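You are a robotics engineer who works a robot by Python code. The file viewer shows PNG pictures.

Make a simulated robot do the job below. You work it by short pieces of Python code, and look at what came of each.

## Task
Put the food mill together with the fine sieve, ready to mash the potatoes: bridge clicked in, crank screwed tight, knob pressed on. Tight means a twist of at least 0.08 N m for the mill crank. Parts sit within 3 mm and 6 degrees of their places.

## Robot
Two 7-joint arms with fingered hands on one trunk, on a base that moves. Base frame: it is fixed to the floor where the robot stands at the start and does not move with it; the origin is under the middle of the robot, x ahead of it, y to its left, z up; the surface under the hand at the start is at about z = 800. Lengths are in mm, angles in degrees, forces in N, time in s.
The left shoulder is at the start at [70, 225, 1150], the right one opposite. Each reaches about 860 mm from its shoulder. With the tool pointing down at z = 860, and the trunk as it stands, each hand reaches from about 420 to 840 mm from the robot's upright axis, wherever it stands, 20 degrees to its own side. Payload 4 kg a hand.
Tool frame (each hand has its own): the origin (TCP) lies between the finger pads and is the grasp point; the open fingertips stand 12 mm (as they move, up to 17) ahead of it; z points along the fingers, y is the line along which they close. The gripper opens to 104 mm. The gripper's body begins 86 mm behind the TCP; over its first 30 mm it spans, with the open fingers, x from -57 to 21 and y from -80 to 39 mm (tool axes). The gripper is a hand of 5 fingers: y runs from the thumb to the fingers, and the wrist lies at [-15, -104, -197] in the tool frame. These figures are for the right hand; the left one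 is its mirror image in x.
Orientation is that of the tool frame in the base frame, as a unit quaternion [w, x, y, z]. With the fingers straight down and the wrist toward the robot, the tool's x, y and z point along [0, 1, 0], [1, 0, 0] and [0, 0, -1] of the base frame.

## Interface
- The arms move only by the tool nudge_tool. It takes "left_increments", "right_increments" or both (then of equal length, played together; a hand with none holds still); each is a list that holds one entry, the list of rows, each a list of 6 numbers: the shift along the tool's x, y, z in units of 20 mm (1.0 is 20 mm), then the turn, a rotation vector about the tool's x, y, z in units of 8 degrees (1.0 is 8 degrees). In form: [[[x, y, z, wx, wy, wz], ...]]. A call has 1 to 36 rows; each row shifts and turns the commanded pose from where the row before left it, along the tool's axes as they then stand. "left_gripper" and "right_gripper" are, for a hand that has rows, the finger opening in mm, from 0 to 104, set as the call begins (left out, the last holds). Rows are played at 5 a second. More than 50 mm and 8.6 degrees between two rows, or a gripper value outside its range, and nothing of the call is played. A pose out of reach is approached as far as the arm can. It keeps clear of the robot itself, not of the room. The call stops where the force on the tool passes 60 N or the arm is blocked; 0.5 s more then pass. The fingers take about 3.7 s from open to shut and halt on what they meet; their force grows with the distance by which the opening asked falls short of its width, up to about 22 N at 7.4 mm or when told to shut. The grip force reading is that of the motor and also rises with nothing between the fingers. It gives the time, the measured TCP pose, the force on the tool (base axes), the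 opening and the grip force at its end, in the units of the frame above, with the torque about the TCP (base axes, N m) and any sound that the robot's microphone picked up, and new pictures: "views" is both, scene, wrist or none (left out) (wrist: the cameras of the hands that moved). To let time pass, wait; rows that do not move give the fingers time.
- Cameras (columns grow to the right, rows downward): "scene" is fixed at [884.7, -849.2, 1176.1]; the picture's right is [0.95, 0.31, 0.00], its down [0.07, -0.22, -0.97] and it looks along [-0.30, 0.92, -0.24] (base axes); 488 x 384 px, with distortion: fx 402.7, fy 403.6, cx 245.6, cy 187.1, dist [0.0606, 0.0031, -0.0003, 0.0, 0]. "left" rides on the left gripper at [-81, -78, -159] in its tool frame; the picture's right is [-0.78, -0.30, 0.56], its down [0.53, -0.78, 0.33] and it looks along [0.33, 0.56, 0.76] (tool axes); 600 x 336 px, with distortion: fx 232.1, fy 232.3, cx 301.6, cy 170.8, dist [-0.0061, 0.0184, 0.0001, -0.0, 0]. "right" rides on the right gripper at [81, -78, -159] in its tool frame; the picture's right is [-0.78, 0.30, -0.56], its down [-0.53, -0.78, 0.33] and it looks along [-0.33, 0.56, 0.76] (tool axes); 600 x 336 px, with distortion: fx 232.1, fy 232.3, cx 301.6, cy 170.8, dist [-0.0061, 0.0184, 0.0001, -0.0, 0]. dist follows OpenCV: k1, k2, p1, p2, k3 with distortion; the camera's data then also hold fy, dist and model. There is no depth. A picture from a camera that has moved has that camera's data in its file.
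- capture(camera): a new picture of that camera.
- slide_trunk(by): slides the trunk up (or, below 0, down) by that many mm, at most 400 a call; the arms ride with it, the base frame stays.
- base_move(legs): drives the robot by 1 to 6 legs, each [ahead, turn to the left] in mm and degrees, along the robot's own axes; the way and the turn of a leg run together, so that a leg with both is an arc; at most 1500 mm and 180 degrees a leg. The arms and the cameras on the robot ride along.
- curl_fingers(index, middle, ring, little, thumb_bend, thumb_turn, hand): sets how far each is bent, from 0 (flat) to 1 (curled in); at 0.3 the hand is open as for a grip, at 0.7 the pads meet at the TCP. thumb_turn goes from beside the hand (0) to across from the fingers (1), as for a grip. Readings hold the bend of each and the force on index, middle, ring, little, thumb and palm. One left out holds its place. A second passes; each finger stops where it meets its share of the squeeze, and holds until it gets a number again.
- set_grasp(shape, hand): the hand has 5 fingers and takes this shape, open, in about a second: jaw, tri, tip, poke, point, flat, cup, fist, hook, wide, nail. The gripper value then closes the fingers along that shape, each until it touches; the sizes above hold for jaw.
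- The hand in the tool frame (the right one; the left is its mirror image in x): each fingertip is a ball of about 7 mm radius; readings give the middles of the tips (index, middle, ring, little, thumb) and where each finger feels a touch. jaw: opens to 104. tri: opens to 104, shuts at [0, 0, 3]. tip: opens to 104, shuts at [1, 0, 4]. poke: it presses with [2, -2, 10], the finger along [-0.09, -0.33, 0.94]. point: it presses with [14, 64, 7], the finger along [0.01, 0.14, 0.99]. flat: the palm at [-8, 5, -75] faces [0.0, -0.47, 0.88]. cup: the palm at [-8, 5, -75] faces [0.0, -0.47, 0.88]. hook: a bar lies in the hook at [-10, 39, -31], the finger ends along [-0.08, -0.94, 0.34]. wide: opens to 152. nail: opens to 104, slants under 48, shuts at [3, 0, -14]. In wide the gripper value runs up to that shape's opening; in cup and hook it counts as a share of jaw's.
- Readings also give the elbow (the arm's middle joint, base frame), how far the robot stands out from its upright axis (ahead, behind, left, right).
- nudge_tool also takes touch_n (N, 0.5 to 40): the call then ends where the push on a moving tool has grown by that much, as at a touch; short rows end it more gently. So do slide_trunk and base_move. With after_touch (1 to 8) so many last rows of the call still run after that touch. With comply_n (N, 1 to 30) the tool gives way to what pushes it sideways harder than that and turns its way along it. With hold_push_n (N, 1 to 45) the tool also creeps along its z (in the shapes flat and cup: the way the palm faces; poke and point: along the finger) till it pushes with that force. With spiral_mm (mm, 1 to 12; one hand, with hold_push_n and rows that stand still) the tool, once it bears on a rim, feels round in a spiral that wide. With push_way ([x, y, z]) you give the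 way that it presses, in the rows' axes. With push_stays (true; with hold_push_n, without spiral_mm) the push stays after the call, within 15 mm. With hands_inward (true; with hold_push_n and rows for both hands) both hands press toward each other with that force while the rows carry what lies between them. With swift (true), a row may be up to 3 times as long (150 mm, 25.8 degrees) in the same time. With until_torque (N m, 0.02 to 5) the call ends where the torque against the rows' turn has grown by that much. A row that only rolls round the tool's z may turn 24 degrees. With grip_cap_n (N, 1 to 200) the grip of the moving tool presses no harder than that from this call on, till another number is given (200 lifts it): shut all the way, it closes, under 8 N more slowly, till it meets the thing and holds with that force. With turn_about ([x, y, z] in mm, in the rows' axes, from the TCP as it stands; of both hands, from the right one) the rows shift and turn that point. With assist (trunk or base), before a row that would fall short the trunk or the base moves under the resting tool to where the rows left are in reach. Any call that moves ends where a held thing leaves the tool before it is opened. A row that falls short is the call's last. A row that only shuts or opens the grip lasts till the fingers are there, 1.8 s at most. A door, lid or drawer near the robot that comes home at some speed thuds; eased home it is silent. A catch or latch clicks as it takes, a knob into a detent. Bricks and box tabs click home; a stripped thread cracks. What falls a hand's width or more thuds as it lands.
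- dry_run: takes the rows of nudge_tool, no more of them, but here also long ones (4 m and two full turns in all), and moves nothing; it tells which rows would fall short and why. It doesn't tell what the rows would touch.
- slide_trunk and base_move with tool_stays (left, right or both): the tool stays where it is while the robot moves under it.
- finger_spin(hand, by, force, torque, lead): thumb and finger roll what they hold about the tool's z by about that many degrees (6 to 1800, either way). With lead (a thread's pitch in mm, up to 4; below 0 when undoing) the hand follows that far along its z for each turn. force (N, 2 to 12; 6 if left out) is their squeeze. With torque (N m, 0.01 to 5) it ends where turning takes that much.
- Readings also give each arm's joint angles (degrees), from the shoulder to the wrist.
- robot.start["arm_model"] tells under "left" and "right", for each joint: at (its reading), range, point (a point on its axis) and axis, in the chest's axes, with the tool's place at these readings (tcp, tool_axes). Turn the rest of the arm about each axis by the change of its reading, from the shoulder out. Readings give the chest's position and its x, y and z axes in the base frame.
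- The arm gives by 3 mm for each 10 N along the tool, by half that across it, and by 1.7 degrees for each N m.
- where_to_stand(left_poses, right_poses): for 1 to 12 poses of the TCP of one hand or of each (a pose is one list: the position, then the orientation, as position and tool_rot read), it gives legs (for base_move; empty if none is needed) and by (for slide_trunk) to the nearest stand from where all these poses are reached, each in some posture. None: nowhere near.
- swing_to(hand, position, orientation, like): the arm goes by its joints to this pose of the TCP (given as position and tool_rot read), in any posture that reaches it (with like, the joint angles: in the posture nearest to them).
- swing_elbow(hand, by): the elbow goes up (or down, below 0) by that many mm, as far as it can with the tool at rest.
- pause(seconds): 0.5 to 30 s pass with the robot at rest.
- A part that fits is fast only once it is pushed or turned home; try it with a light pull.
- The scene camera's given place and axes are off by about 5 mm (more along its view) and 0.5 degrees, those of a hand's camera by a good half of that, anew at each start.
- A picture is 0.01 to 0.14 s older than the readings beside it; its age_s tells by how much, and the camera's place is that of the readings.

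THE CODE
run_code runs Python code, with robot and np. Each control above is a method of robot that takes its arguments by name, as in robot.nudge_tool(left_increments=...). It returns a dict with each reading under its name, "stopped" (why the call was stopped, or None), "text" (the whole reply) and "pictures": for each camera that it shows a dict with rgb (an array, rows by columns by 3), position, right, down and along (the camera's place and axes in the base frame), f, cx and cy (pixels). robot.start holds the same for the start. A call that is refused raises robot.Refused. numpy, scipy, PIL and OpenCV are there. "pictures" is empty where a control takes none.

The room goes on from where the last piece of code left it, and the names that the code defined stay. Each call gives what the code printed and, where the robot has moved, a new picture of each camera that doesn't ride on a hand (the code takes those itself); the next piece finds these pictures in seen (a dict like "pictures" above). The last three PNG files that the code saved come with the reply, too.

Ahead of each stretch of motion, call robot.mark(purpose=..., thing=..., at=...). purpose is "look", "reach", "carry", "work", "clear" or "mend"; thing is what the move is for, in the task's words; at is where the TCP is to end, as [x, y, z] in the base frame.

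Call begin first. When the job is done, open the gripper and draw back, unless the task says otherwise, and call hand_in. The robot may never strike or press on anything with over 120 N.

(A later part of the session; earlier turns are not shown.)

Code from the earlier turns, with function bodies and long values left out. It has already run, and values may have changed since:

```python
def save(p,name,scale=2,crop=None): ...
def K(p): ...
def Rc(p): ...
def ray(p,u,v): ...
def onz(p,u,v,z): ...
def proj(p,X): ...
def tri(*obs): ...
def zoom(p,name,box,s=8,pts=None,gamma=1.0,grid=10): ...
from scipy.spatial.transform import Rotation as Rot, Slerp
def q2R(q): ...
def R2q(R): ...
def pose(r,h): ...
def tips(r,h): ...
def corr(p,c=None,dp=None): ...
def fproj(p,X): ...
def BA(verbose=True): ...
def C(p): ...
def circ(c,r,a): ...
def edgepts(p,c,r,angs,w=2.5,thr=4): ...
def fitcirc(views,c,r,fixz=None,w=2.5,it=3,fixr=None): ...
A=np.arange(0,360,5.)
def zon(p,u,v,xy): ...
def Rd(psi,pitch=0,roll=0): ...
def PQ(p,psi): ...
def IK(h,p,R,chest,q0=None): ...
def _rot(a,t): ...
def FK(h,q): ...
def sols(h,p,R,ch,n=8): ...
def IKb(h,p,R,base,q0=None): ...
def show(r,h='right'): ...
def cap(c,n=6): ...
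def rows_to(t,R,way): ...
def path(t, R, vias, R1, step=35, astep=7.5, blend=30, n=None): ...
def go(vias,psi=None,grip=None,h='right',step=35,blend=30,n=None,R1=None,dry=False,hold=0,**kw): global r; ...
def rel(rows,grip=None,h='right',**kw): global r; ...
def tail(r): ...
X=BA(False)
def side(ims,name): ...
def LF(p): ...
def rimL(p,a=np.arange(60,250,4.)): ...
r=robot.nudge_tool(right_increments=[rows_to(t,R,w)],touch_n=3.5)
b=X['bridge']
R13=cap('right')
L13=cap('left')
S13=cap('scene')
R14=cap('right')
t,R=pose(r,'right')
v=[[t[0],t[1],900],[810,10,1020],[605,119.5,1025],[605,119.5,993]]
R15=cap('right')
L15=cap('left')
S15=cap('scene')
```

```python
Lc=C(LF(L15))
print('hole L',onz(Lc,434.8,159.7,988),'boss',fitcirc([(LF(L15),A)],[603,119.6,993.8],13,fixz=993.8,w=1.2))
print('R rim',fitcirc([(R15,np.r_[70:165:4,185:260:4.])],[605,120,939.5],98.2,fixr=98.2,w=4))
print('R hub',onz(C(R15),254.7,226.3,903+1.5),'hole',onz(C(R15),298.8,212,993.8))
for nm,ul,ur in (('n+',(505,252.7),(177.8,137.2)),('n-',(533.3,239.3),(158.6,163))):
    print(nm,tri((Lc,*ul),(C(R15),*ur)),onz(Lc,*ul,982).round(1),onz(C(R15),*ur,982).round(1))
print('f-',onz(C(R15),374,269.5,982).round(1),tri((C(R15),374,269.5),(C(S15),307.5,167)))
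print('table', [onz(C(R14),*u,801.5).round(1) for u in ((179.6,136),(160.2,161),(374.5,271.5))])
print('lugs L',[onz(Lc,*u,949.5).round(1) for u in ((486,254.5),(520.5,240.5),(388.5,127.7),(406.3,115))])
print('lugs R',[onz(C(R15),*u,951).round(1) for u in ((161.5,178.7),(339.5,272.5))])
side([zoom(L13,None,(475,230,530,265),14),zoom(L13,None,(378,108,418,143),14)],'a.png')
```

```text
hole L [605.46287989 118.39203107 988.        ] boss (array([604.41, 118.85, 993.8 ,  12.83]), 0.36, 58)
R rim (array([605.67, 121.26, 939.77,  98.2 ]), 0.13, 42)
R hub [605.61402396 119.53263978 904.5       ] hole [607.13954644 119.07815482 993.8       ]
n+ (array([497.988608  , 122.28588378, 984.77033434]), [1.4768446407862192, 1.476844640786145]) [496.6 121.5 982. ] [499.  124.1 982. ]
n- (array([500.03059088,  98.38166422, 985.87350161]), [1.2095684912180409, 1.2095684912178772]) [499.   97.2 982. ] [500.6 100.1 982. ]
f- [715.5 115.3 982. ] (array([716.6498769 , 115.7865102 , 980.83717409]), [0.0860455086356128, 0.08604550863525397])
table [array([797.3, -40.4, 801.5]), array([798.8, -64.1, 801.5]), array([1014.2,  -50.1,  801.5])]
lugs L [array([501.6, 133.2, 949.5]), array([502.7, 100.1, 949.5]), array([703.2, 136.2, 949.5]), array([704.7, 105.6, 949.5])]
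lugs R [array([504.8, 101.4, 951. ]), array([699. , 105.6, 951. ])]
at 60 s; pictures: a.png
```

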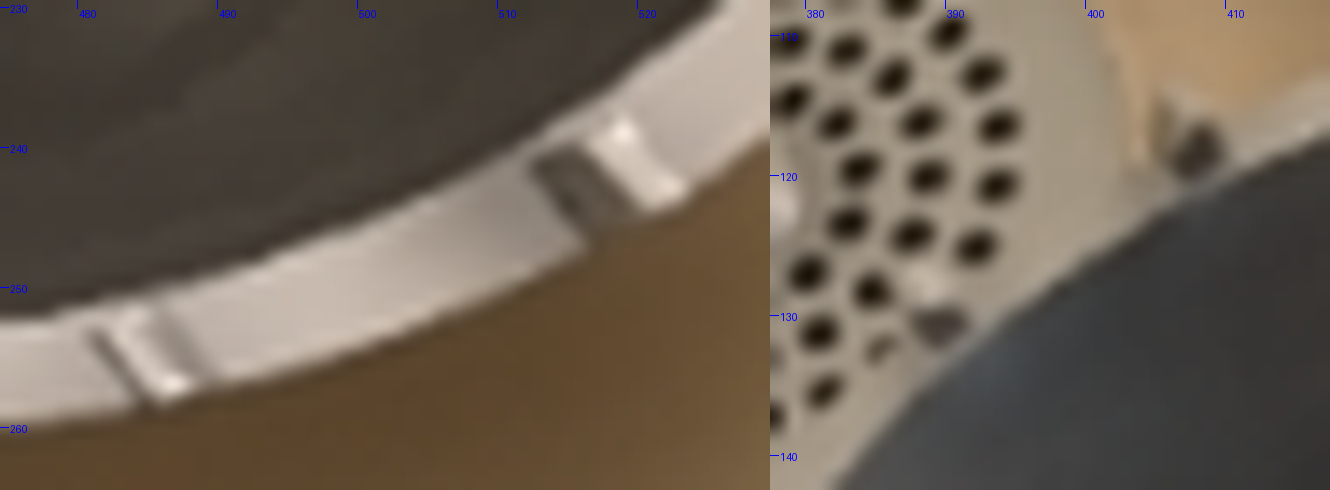

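```python
t,R=pose(r,'right')
Rn=Rd(88.0)
w=path(t,R,[[t[0]-1,t[1]+1,987]],Rn,n=3);w+=path(w[-1][0],Rn,[[t[0]-1,t[1]+1,965]],Rn,n=9)
r=robot.nudge_tool(right_increments=[rows_to(t,R,w)],touch_n=4);show(r);tail(r)
r16=r;R16=cap('right');L16=cap('left');S16=cap('scene')
zoom(R16,'a.png',(130,90,400,310),5,gamma=.7);zoom(L16,'b.png',(350,90,570,285),6,gamma=.8);zoom(S16,'c.png',(210,130,320,220),9,gamma=.8)
```

```text
stopped: None | t 63.2 | pos [603.9 121.2 965. ] psi 87.9 z [ 0.002 -0.004 -1.   ] | F [0.3, -0.1, -0.8] T [-0.03, -0.03, -0.01] | w 19.1 ff [9.3, 9.5, 0.0, 0.0, 17.4, 0.1] 
  q [71.3, 46.0, -66.4, 125.8, 79.3, -69.1, 9.1] elbow [628.3, -282.0, 1082.4] 
  tips [[8.8, 15.4, 4.2], [-8.2, 15.9, 3.1], [-24.5, -4.8, -65.5], [-38.0, -5.6, -70.1], [0.2, -17.6, 2.3]]
["right joints allow a turn about the tool's z of: [130.0, -130.0]"] None
at 63 s; pictures: scene, a.png, b.png, c.png
```

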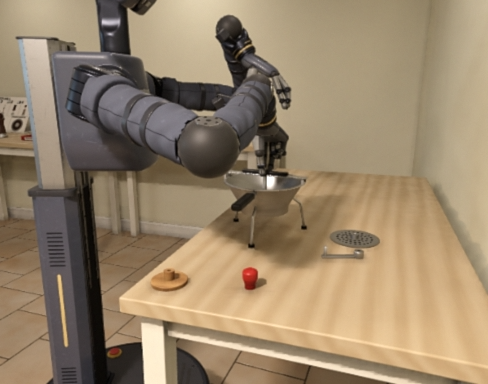

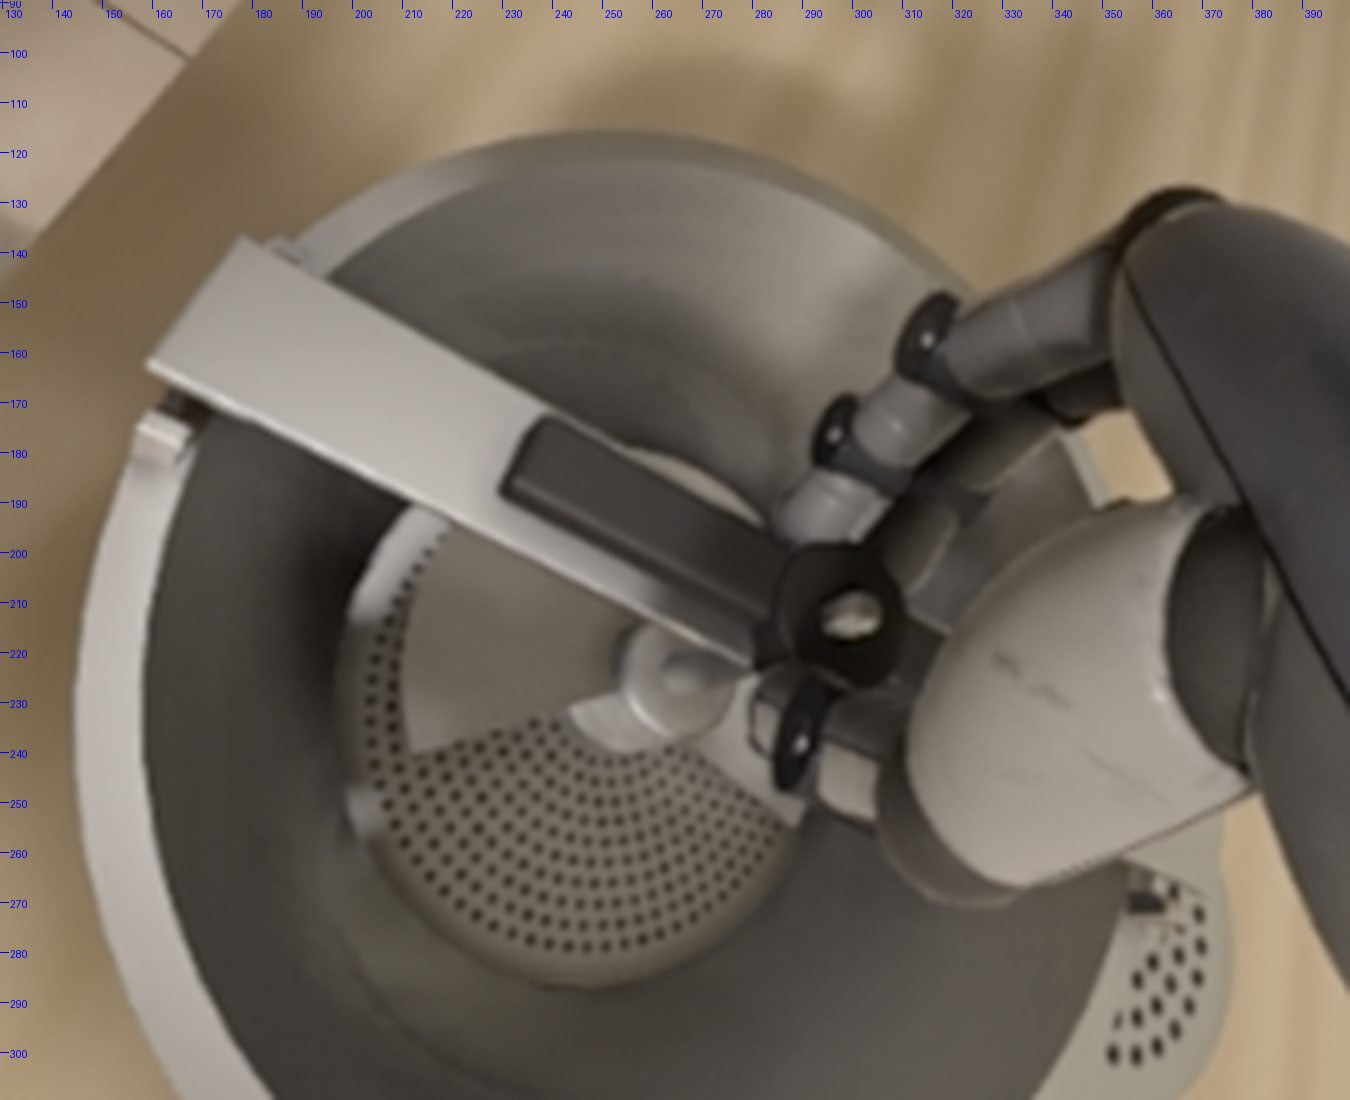

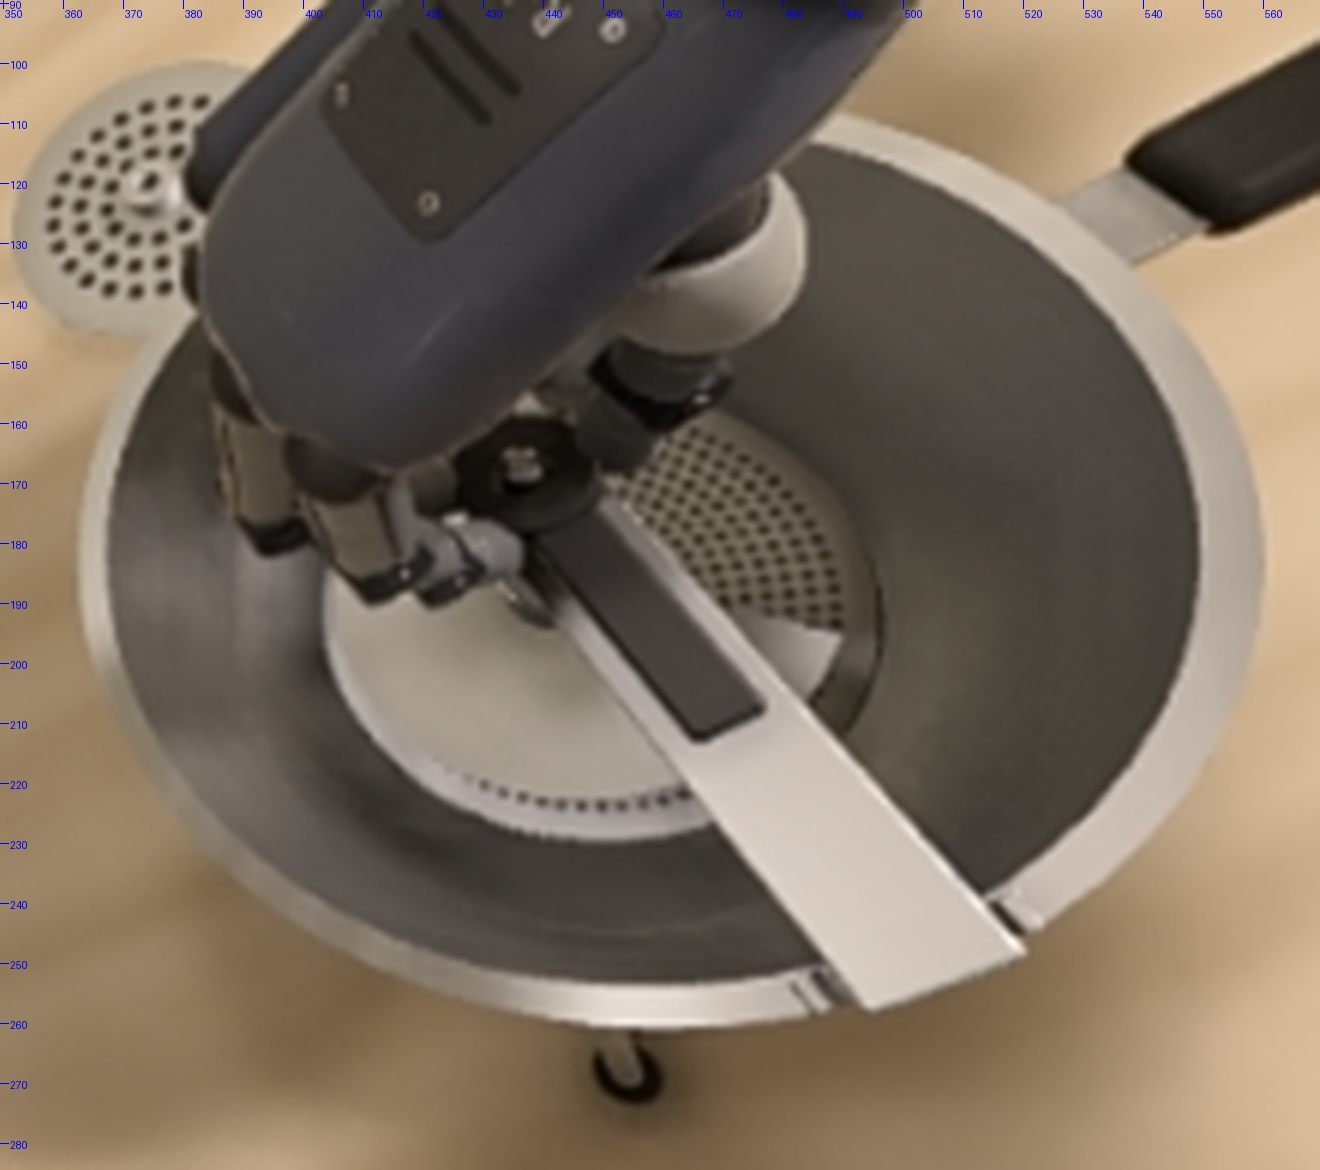

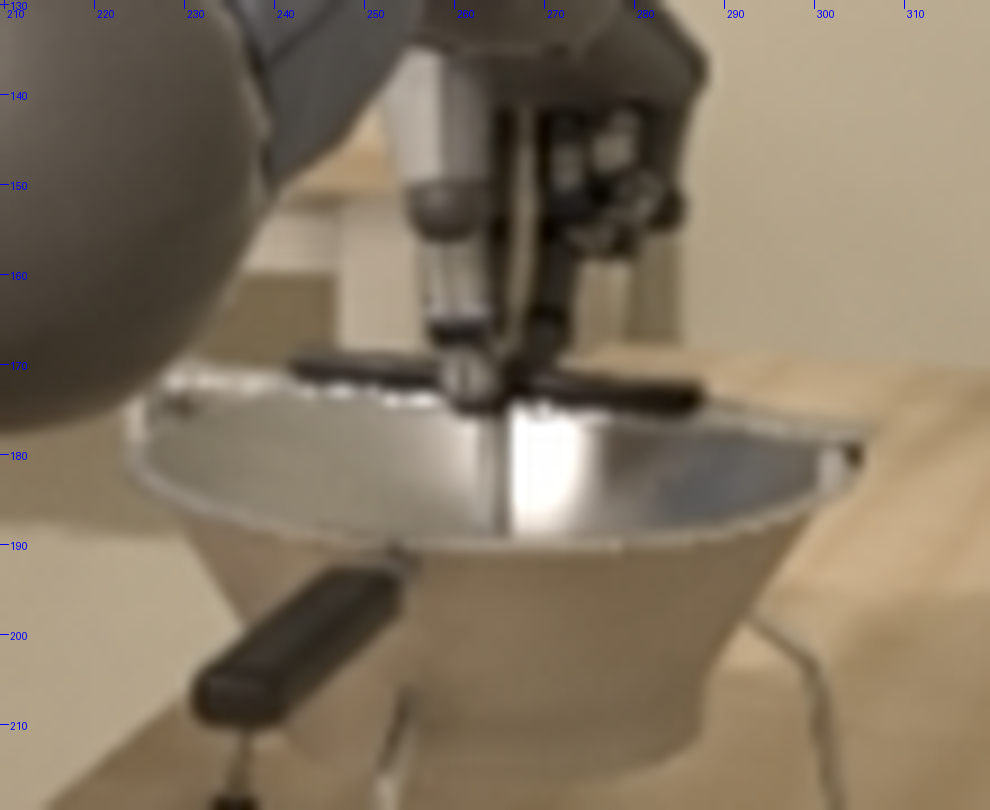

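```python
Lc=C(LF(L16));print([onz(Lc,*u,957).round(1) for u in ((494.3,257.8),(520.8,248.5))])
t,R=pose(r,'right')
Rn=Rot.from_rotvec(np.radians([0,-.8,-.4])).as_matrix()@R
go([[t[0],t[1],946]],R1=Rn,n=10,touch_n=5);tail(r)
r17=r;R17=cap('right');L17=cap('left');S17=cap('scene')
zoom(R17,'a.png',(130,90,400,310),5,gamma=.7);zoom(L17,'b.png',(350,90,570,285),6,gamma=.8);zoom(S17,'c.png',(210,130,320,220),9,gamma=.8)
```

```text
[array([496.2, 129.4, 957. ]), array([496.2, 105.7, 957. ])]
stopped: stopped in row 9 (right hand): the force on the tool changed by as much as was asked; the commanded pose now lies on the row's line, as far along as the tool got | t 65.5 | pos [603.5 121.8 951.9] psi 87.5 z [ 0.012 -0.002 -1.   ] | F [-0.9, -0.4, -1.8] T [0.03, -0.03, 0.02] | w 19.0 ff [9.0, 9.8, 0.0, 0.0, 17.7, 0.0] 
  q [69.7, 46.4, -67.3, 126.5, 76.6, -67.9, 9.7] elbow [627.6, -285.2, 1073.7] 
  tips [[8.7, 15.1, 2.7], [-8.2, 15.9, 3.1], [-24.5, -4.8, -65.5], [-38.0, -5.6, -70.1], [0.2, -17.6, 2.3]]
["right joints allow a turn about the tool's z of: [130.0, -130.0]", 'heard: snap', "stopped in row 9 (right hand): the force on the tool changed by as much as was asked; the commanded pose now lies on the row's line, as far along as the tool got"] None
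at 66 s; pictures: scene, a.png, b.png, c.png
```

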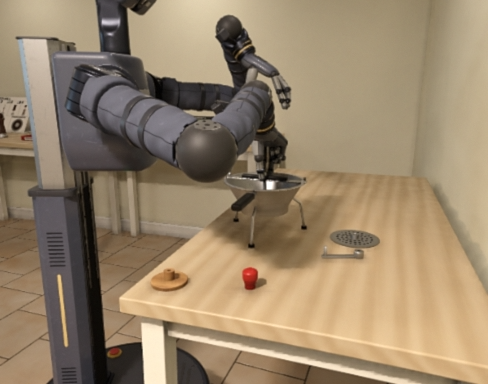

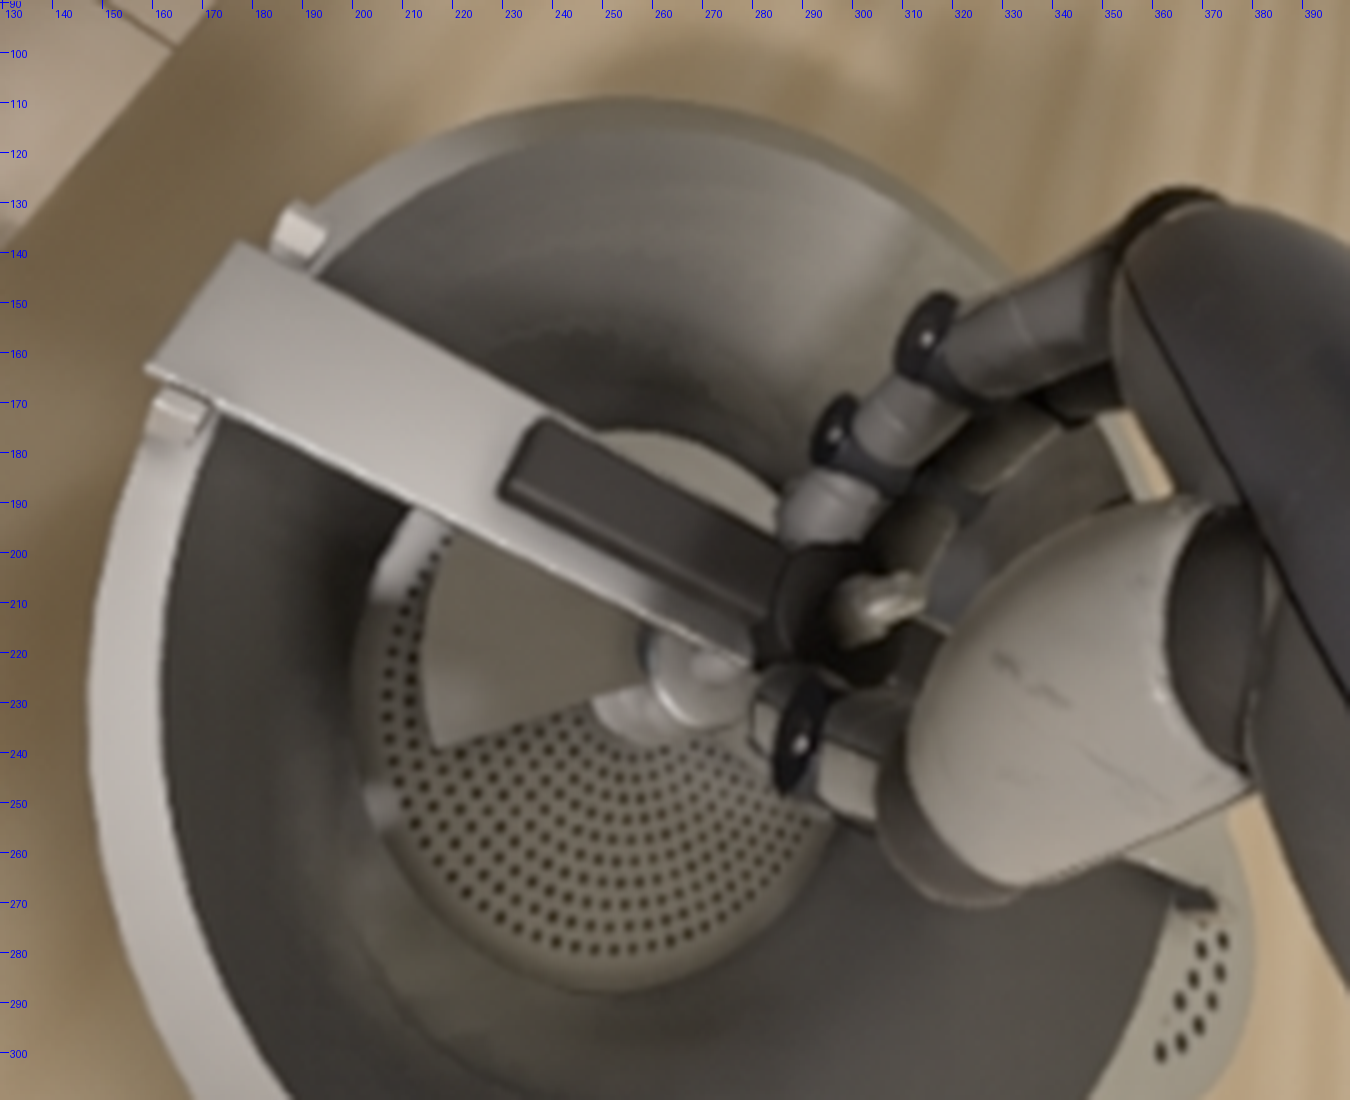

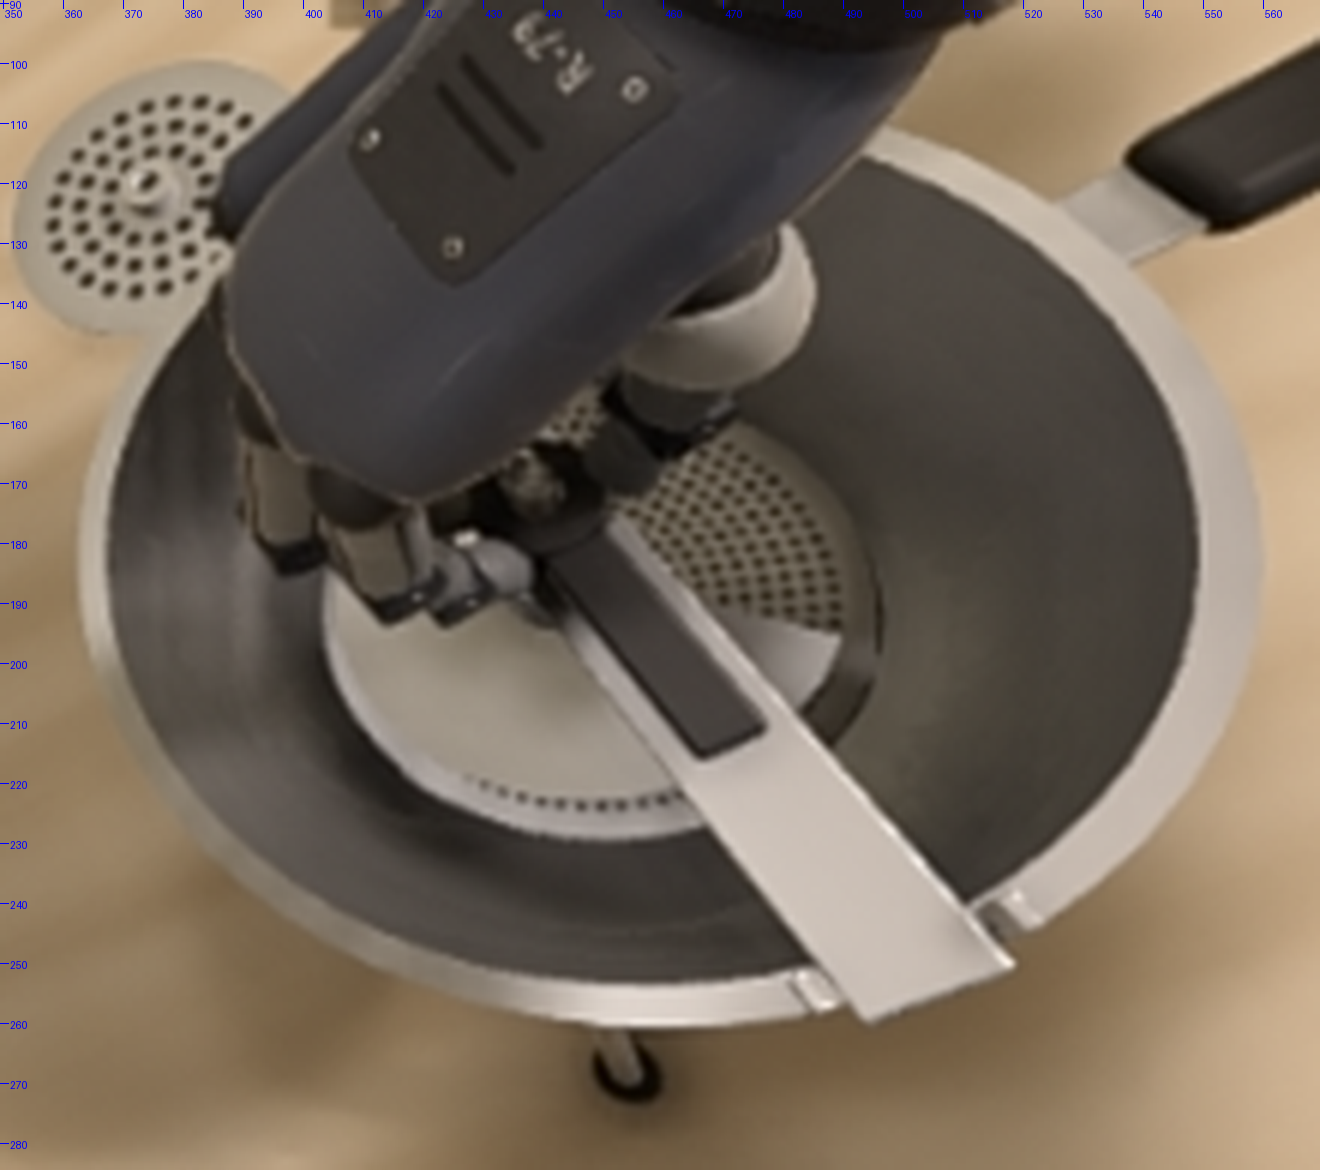

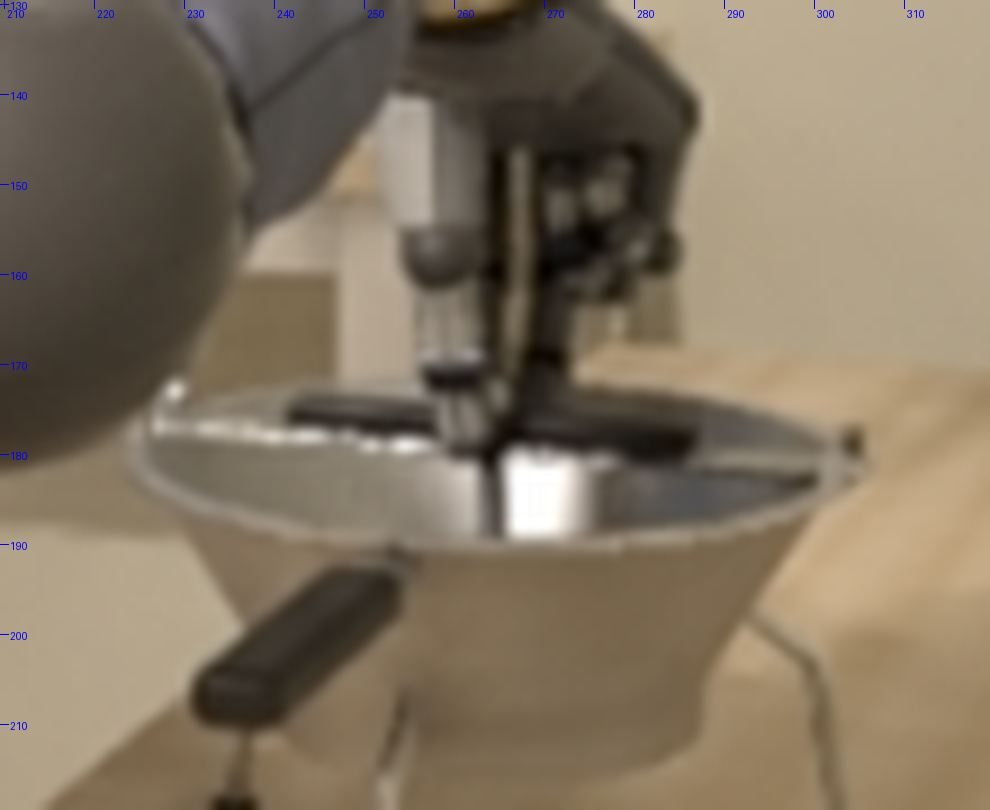

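```python
Lc=C(LF(L17))
for ul,ur in (((494.3,260),(177.5,137.3)),((519,250.3),(158.3,163))): print(tri((Lc,*ul),(C(R17),*ur)))
robot.mark(purpose='work',thing='bridge',at=[603.5,121.5,950])
rel([[0,0,0]]*8,hold_push_n=14);tail(r)
r18=r;R18=cap('right');L18=cap('left');S18=cap('scene')
side([zoom(p,None,(145,120,225,200),10,gamma=.8) for p in (R17,R18)],'a.png');side([zoom(p,None,(470,220,535,270),12,gamma=1) for p in (L17,L18)],'b.png');side([zoom(p,None,(215,160,315,200),9,gamma=.8) for p in (S17,S18)],'c.png')
```

```text
(array([496.13659008, 129.97641263, 942.8641005 ]), [1.449847179624776, 1.4498471796246708])
(array([496.61234775, 106.3291214 , 943.52154932]), [1.1446739233176555, 1.1446739233178145])
stopped: None | t 67.3 | pos [601.4 121.7 950. ] psi 87.5 z [ 0.018  0.008 -1.   ] | F [-1.5, -0.2, 11.8] T [-0.01, -0.01, 0.01] | w 19.9 ff [10.4, 12.9, 0.0, 0.0, 21.0, 0.0] 
  q [69.2, 46.6, -67.3, 126.7, 75.8, -67.3, 9.6] elbow [622.2, -285.6, 1073.0] 
  tips [[8.8, 14.2, 3.5], [-8.2, 15.9, 3.1], [-24.5, -4.8, -65.5], [-38.0, -5.6, -70.1], [0.2, -17.6, 2.3]]
["right joints allow a turn about the tool's z of: [130.0, -130.0]"] [-1.26, -0.42, 10.96]
at 67 s; pictures: scene, a.png, b.png, c.png
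```

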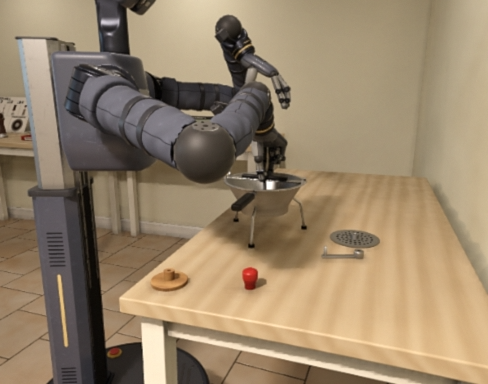

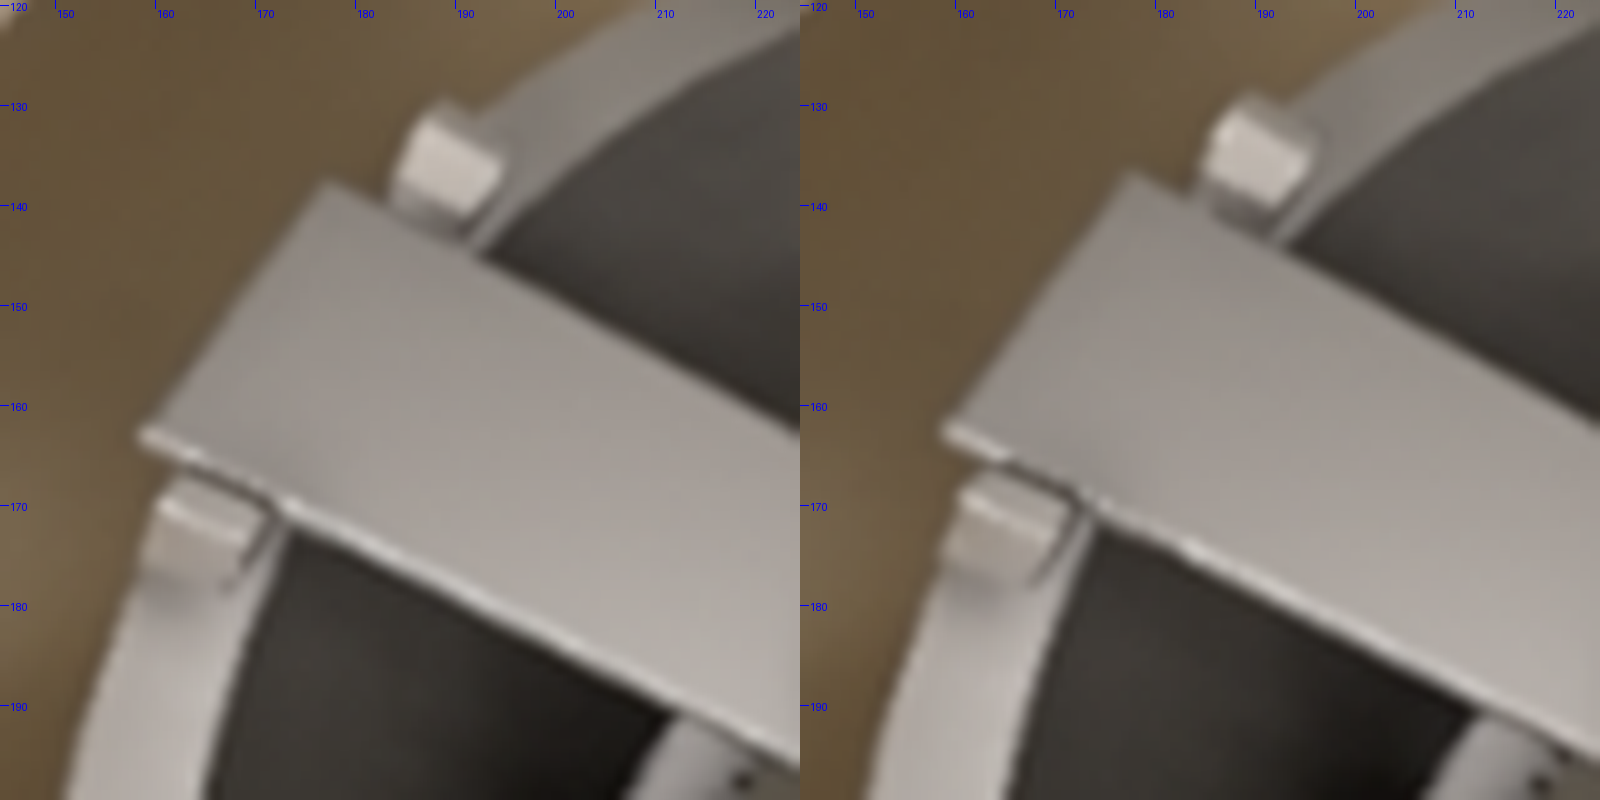

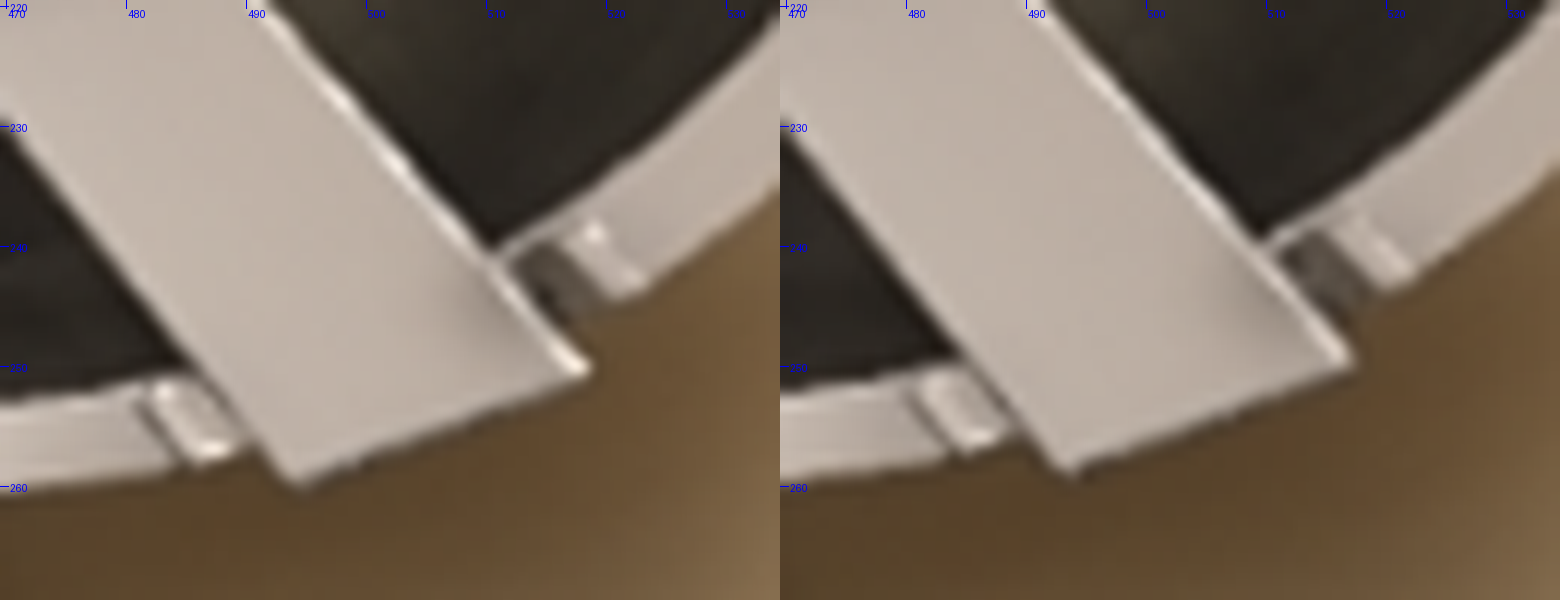

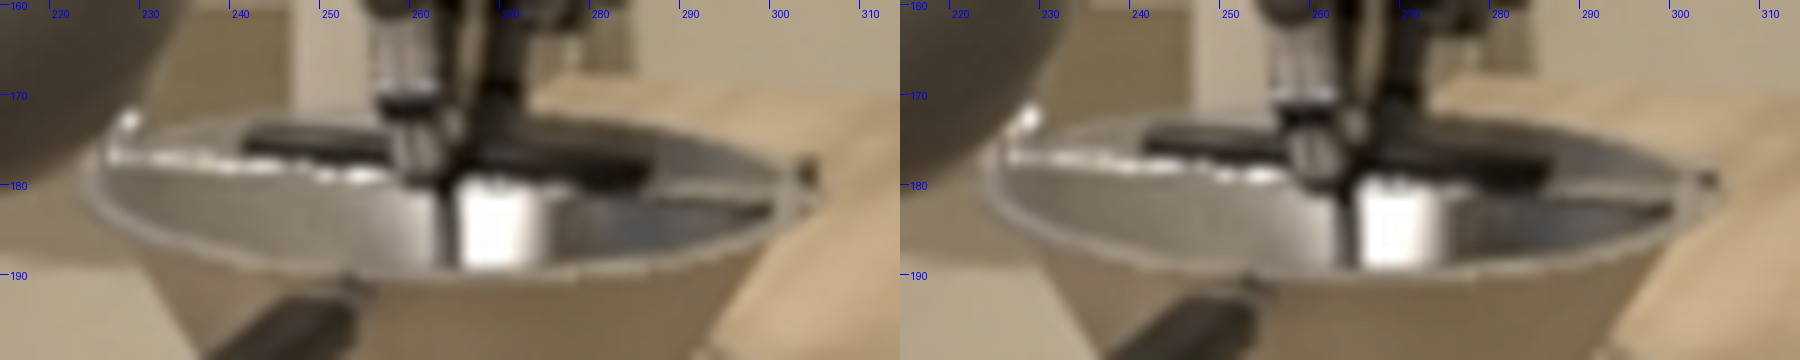

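```python
rel([[0,0,-1.4]]*4+[[0,0,0]]*4);tail(r)
r19=r;R19=cap('right');L19=cap('left')
side([zoom(p,None,(145,120,225,200),10,gamma=.8) for p in (R18,R19)],'a.png')
print(rimL(L17),rimL(L18),rimL(L19))
```

```text
stopped: None | t 69.0 | pos [602.1 122.4 951.5] psi 87.4 z [ 0.016 -0.    -1.   ] | F [-3.2, -2.1, 4.1] T [0.01, -0.03, -0.04] | w 19.7 ff [9.5, 11.0, 0.1, 0.1, 20.4, 0.0] 
  q [69.4, 46.3, -67.2, 126.6, 76.0, -67.8, 9.8] elbow [625.7, -283.8, 1074.7] 
  tips [[9.3, 15.0, 2.4], [-8.2, 15.9, 3.1], [-24.5, -4.8, -65.5], [-38.0, -5.6, -70.1], [0.2, -17.6, 2.3]]
["right joints allow a turn about the tool's z of: [130.0, -130.0]"] [-2.38, -1.14, 3.82]
[603.39 119.54] [604.33 119.65] [603.88 119.85]
at 69 s; pictures: scene, a.png
```

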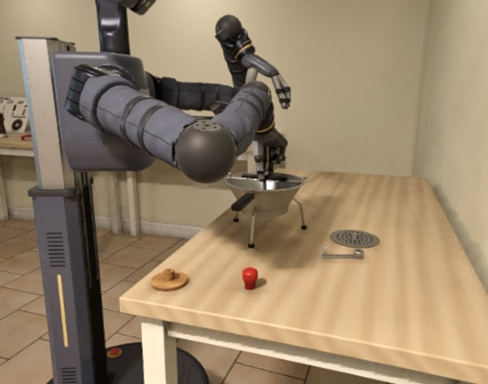

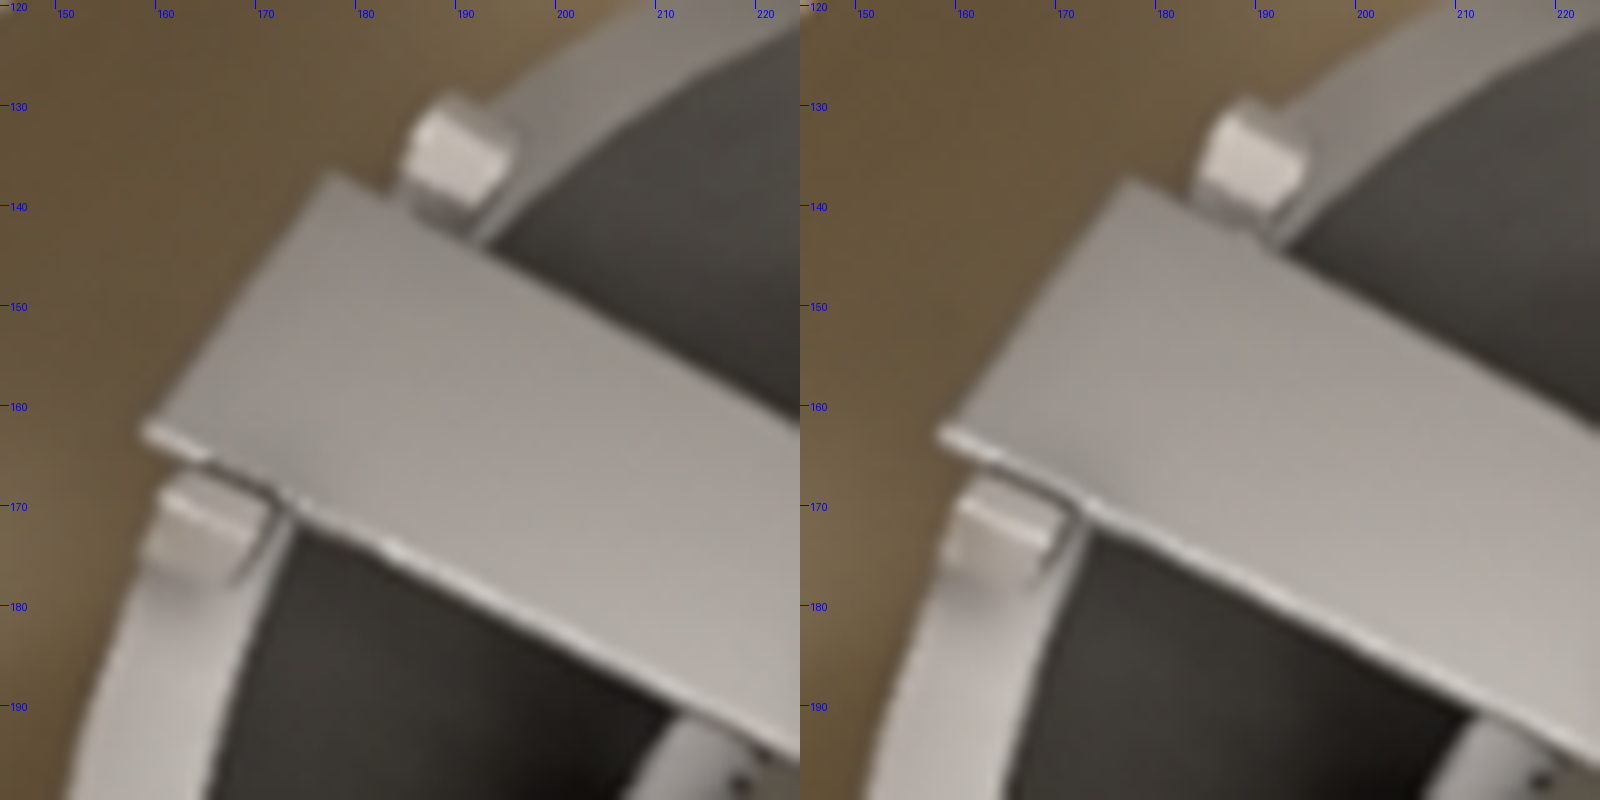

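```python
rel([[.25,-.12,-1.2]]*4+[[0,0,0]]*4);tail(r)
r19=r;R19=cap('right');L19=cap('left');S19=cap('scene')
side([zoom(p,None,(145,120,225,200),10,gamma=.8) for p in (R18,R19)],'a.png');side([zoom(p,None,(215,160,315,255),8,gamma=.8) for p in (S17,S19)],'c.png')
print(rimL(L17),rimL(L18),rimL(L19))
```

```text
stopped: None | t 70.7 | pos [602.3 121.1 952.2] psi 87.3 z [ 0.014 -0.    -1.   ] | F [-0.6, 2.4, -2.0] T [0.02, -0.04, -0.04] | w 19.4 ff [9.7, 11.1, 0.1, 0.1, 17.4, 0.1] 
  q [69.5, 46.4, -67.1, 126.7, 76.3, -68.0, 9.9] elbow [627.9, -283.3, 1073.6] 
  tips [[9.3, 15.0, 2.4], [-8.2, 15.9, 3.1], [-24.5, -4.8, -65.5], [-38.0, -5.6, -70.1], [0.2, -16.9, 2.3]]
["right joints allow a turn about the tool's z of: [130.0, -130.0]"] [-0.98, 2.41, -2.47]
[603.39 119.54] [604.33 119.65] [603.41 119.05]
at 71 s; pictures: scene, a.png, c.png
```

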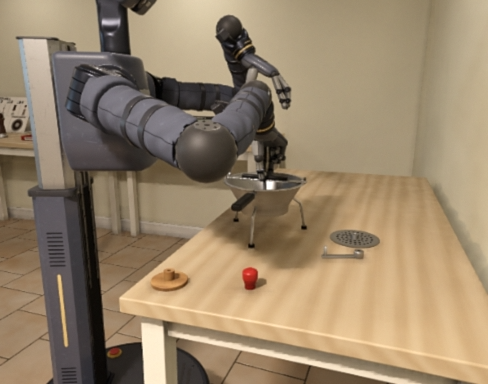

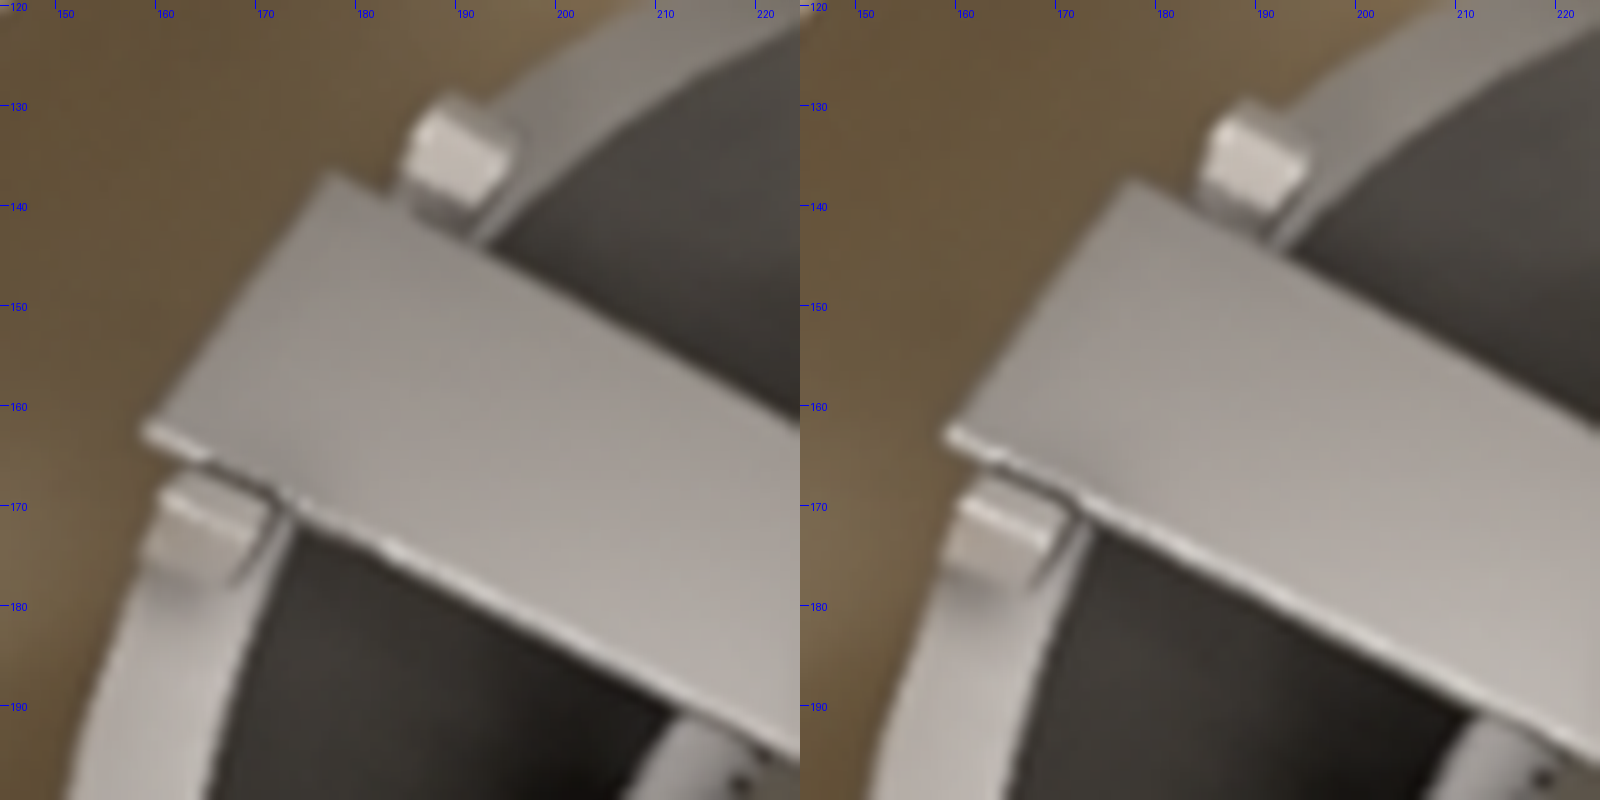

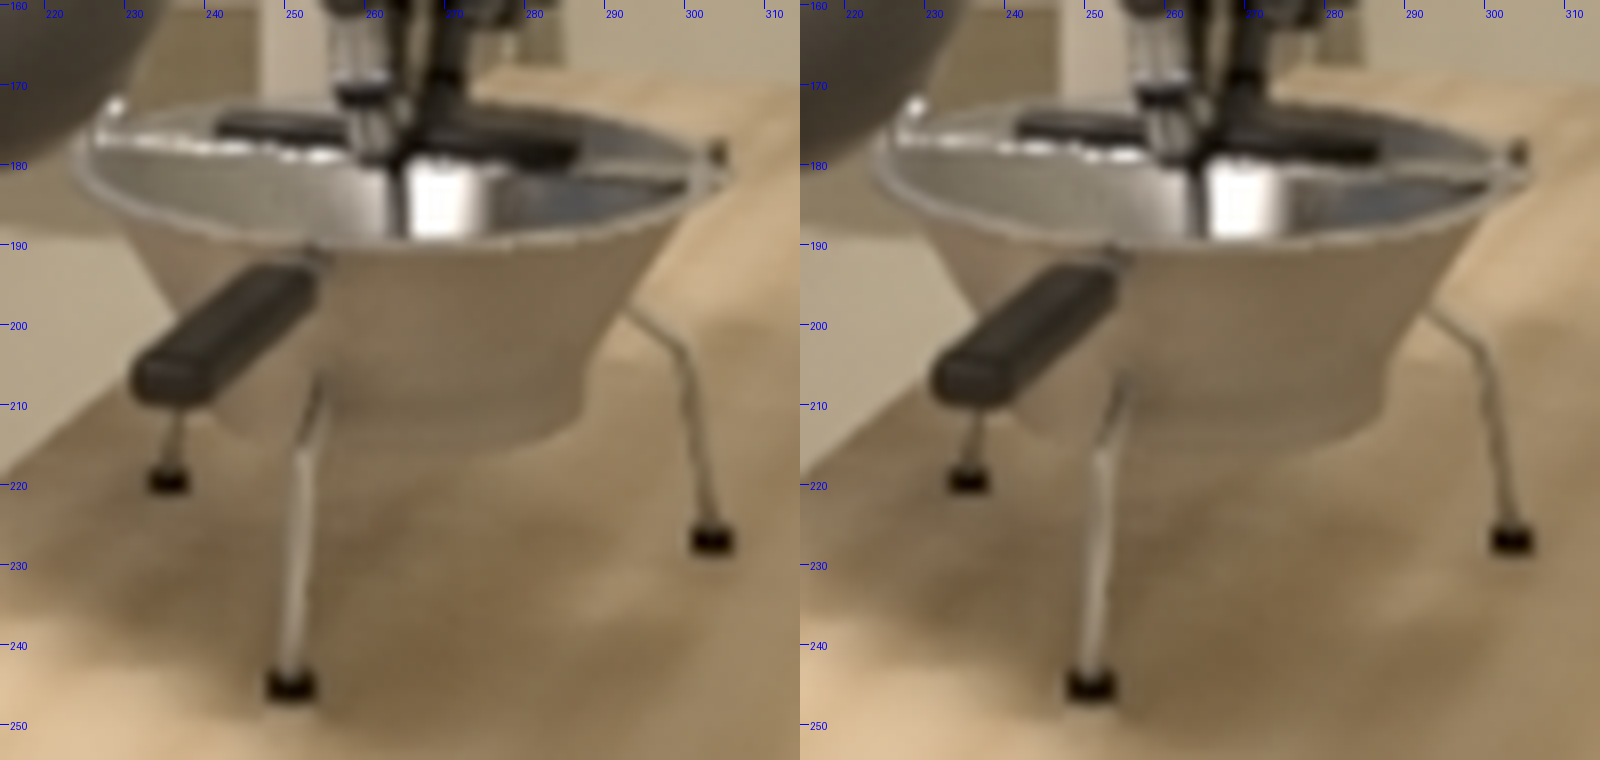

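```python
robot.mark(purpose='clear',thing='bridge',at=[603,121,1010])
rel([[0,0.2,.8],[0,0.2,.6],[0,0,0],[0,0,0]],grip=38)
c=np.array([851.9,34.1,816])
robot.mark(purpose='reach',thing='crank',at=[c[0],c[1],813])
t,R=pose(r,'right')
v=[[t[0],t[1],1030],[c[0]-50,c[1]+15,985],[c[0]+.2,c[1]-.8,890],[c[0]+.2,c[1]-.8,834]]
go(v,105,blend=35)
r20=r;R20=cap('right');L20=cap('left');S20=cap('scene')
zoom(R20,'a.png',(170,130,350,280),7,proj(C(R20),[c,X['pin']]),gamma=.8);zoom(L20,'b.png',(350,90,570,285),6)
```

```text
stopped: None | t 72.5 | pos [602.6 121.  952.6] psi 87.4 z [ 0.014 -0.002 -1.   ] | F [-0.5, 0.2, 0.4] T [-0.03, 0.01, 0.0] | w 37.7 ff [0.0, 0.0, 0.0, 0.0, 0.0, 0.1] 
  q [69.6, 46.3, -67.1, 126.6, 76.4, -68.1, 9.8] elbow [627.9, -283.3, 1073.6] 
  tips [[8.3, 25.5, 4.3], [-8.1, 25.4, 3.7], [-25.5, -6.4, -56.0], [-36.4, -7.8, -61.9], [-0.5, -26.6, 3.7]]
stopped: None | t 76.2 | pos [854.1  33.7 832.9] psi 105.1 z [-0.003  0.006 -1.   ] | F [-1.3, -0.5, 0.1] T [-0.05, 0.0, 0.02] | w 37.7 ff [0.0, 0.1, 0.0, 0.1, 0.0, 0.0] 
  q [64.6, 36.1, -61.4, 57.2, 101.5, -76.8, -73.1] elbow [635.4, -233.6, 1042.1] 
  tips [[8.3, 25.5, 4.3], [-8.1, 25.4, 3.7], [-24.7, -7.0, -55.2], [-36.4, -7.8, -61.9], [-0.5, -26.6, 3.7]]
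at 76 s; pictures: scene, a.png, b.png
```

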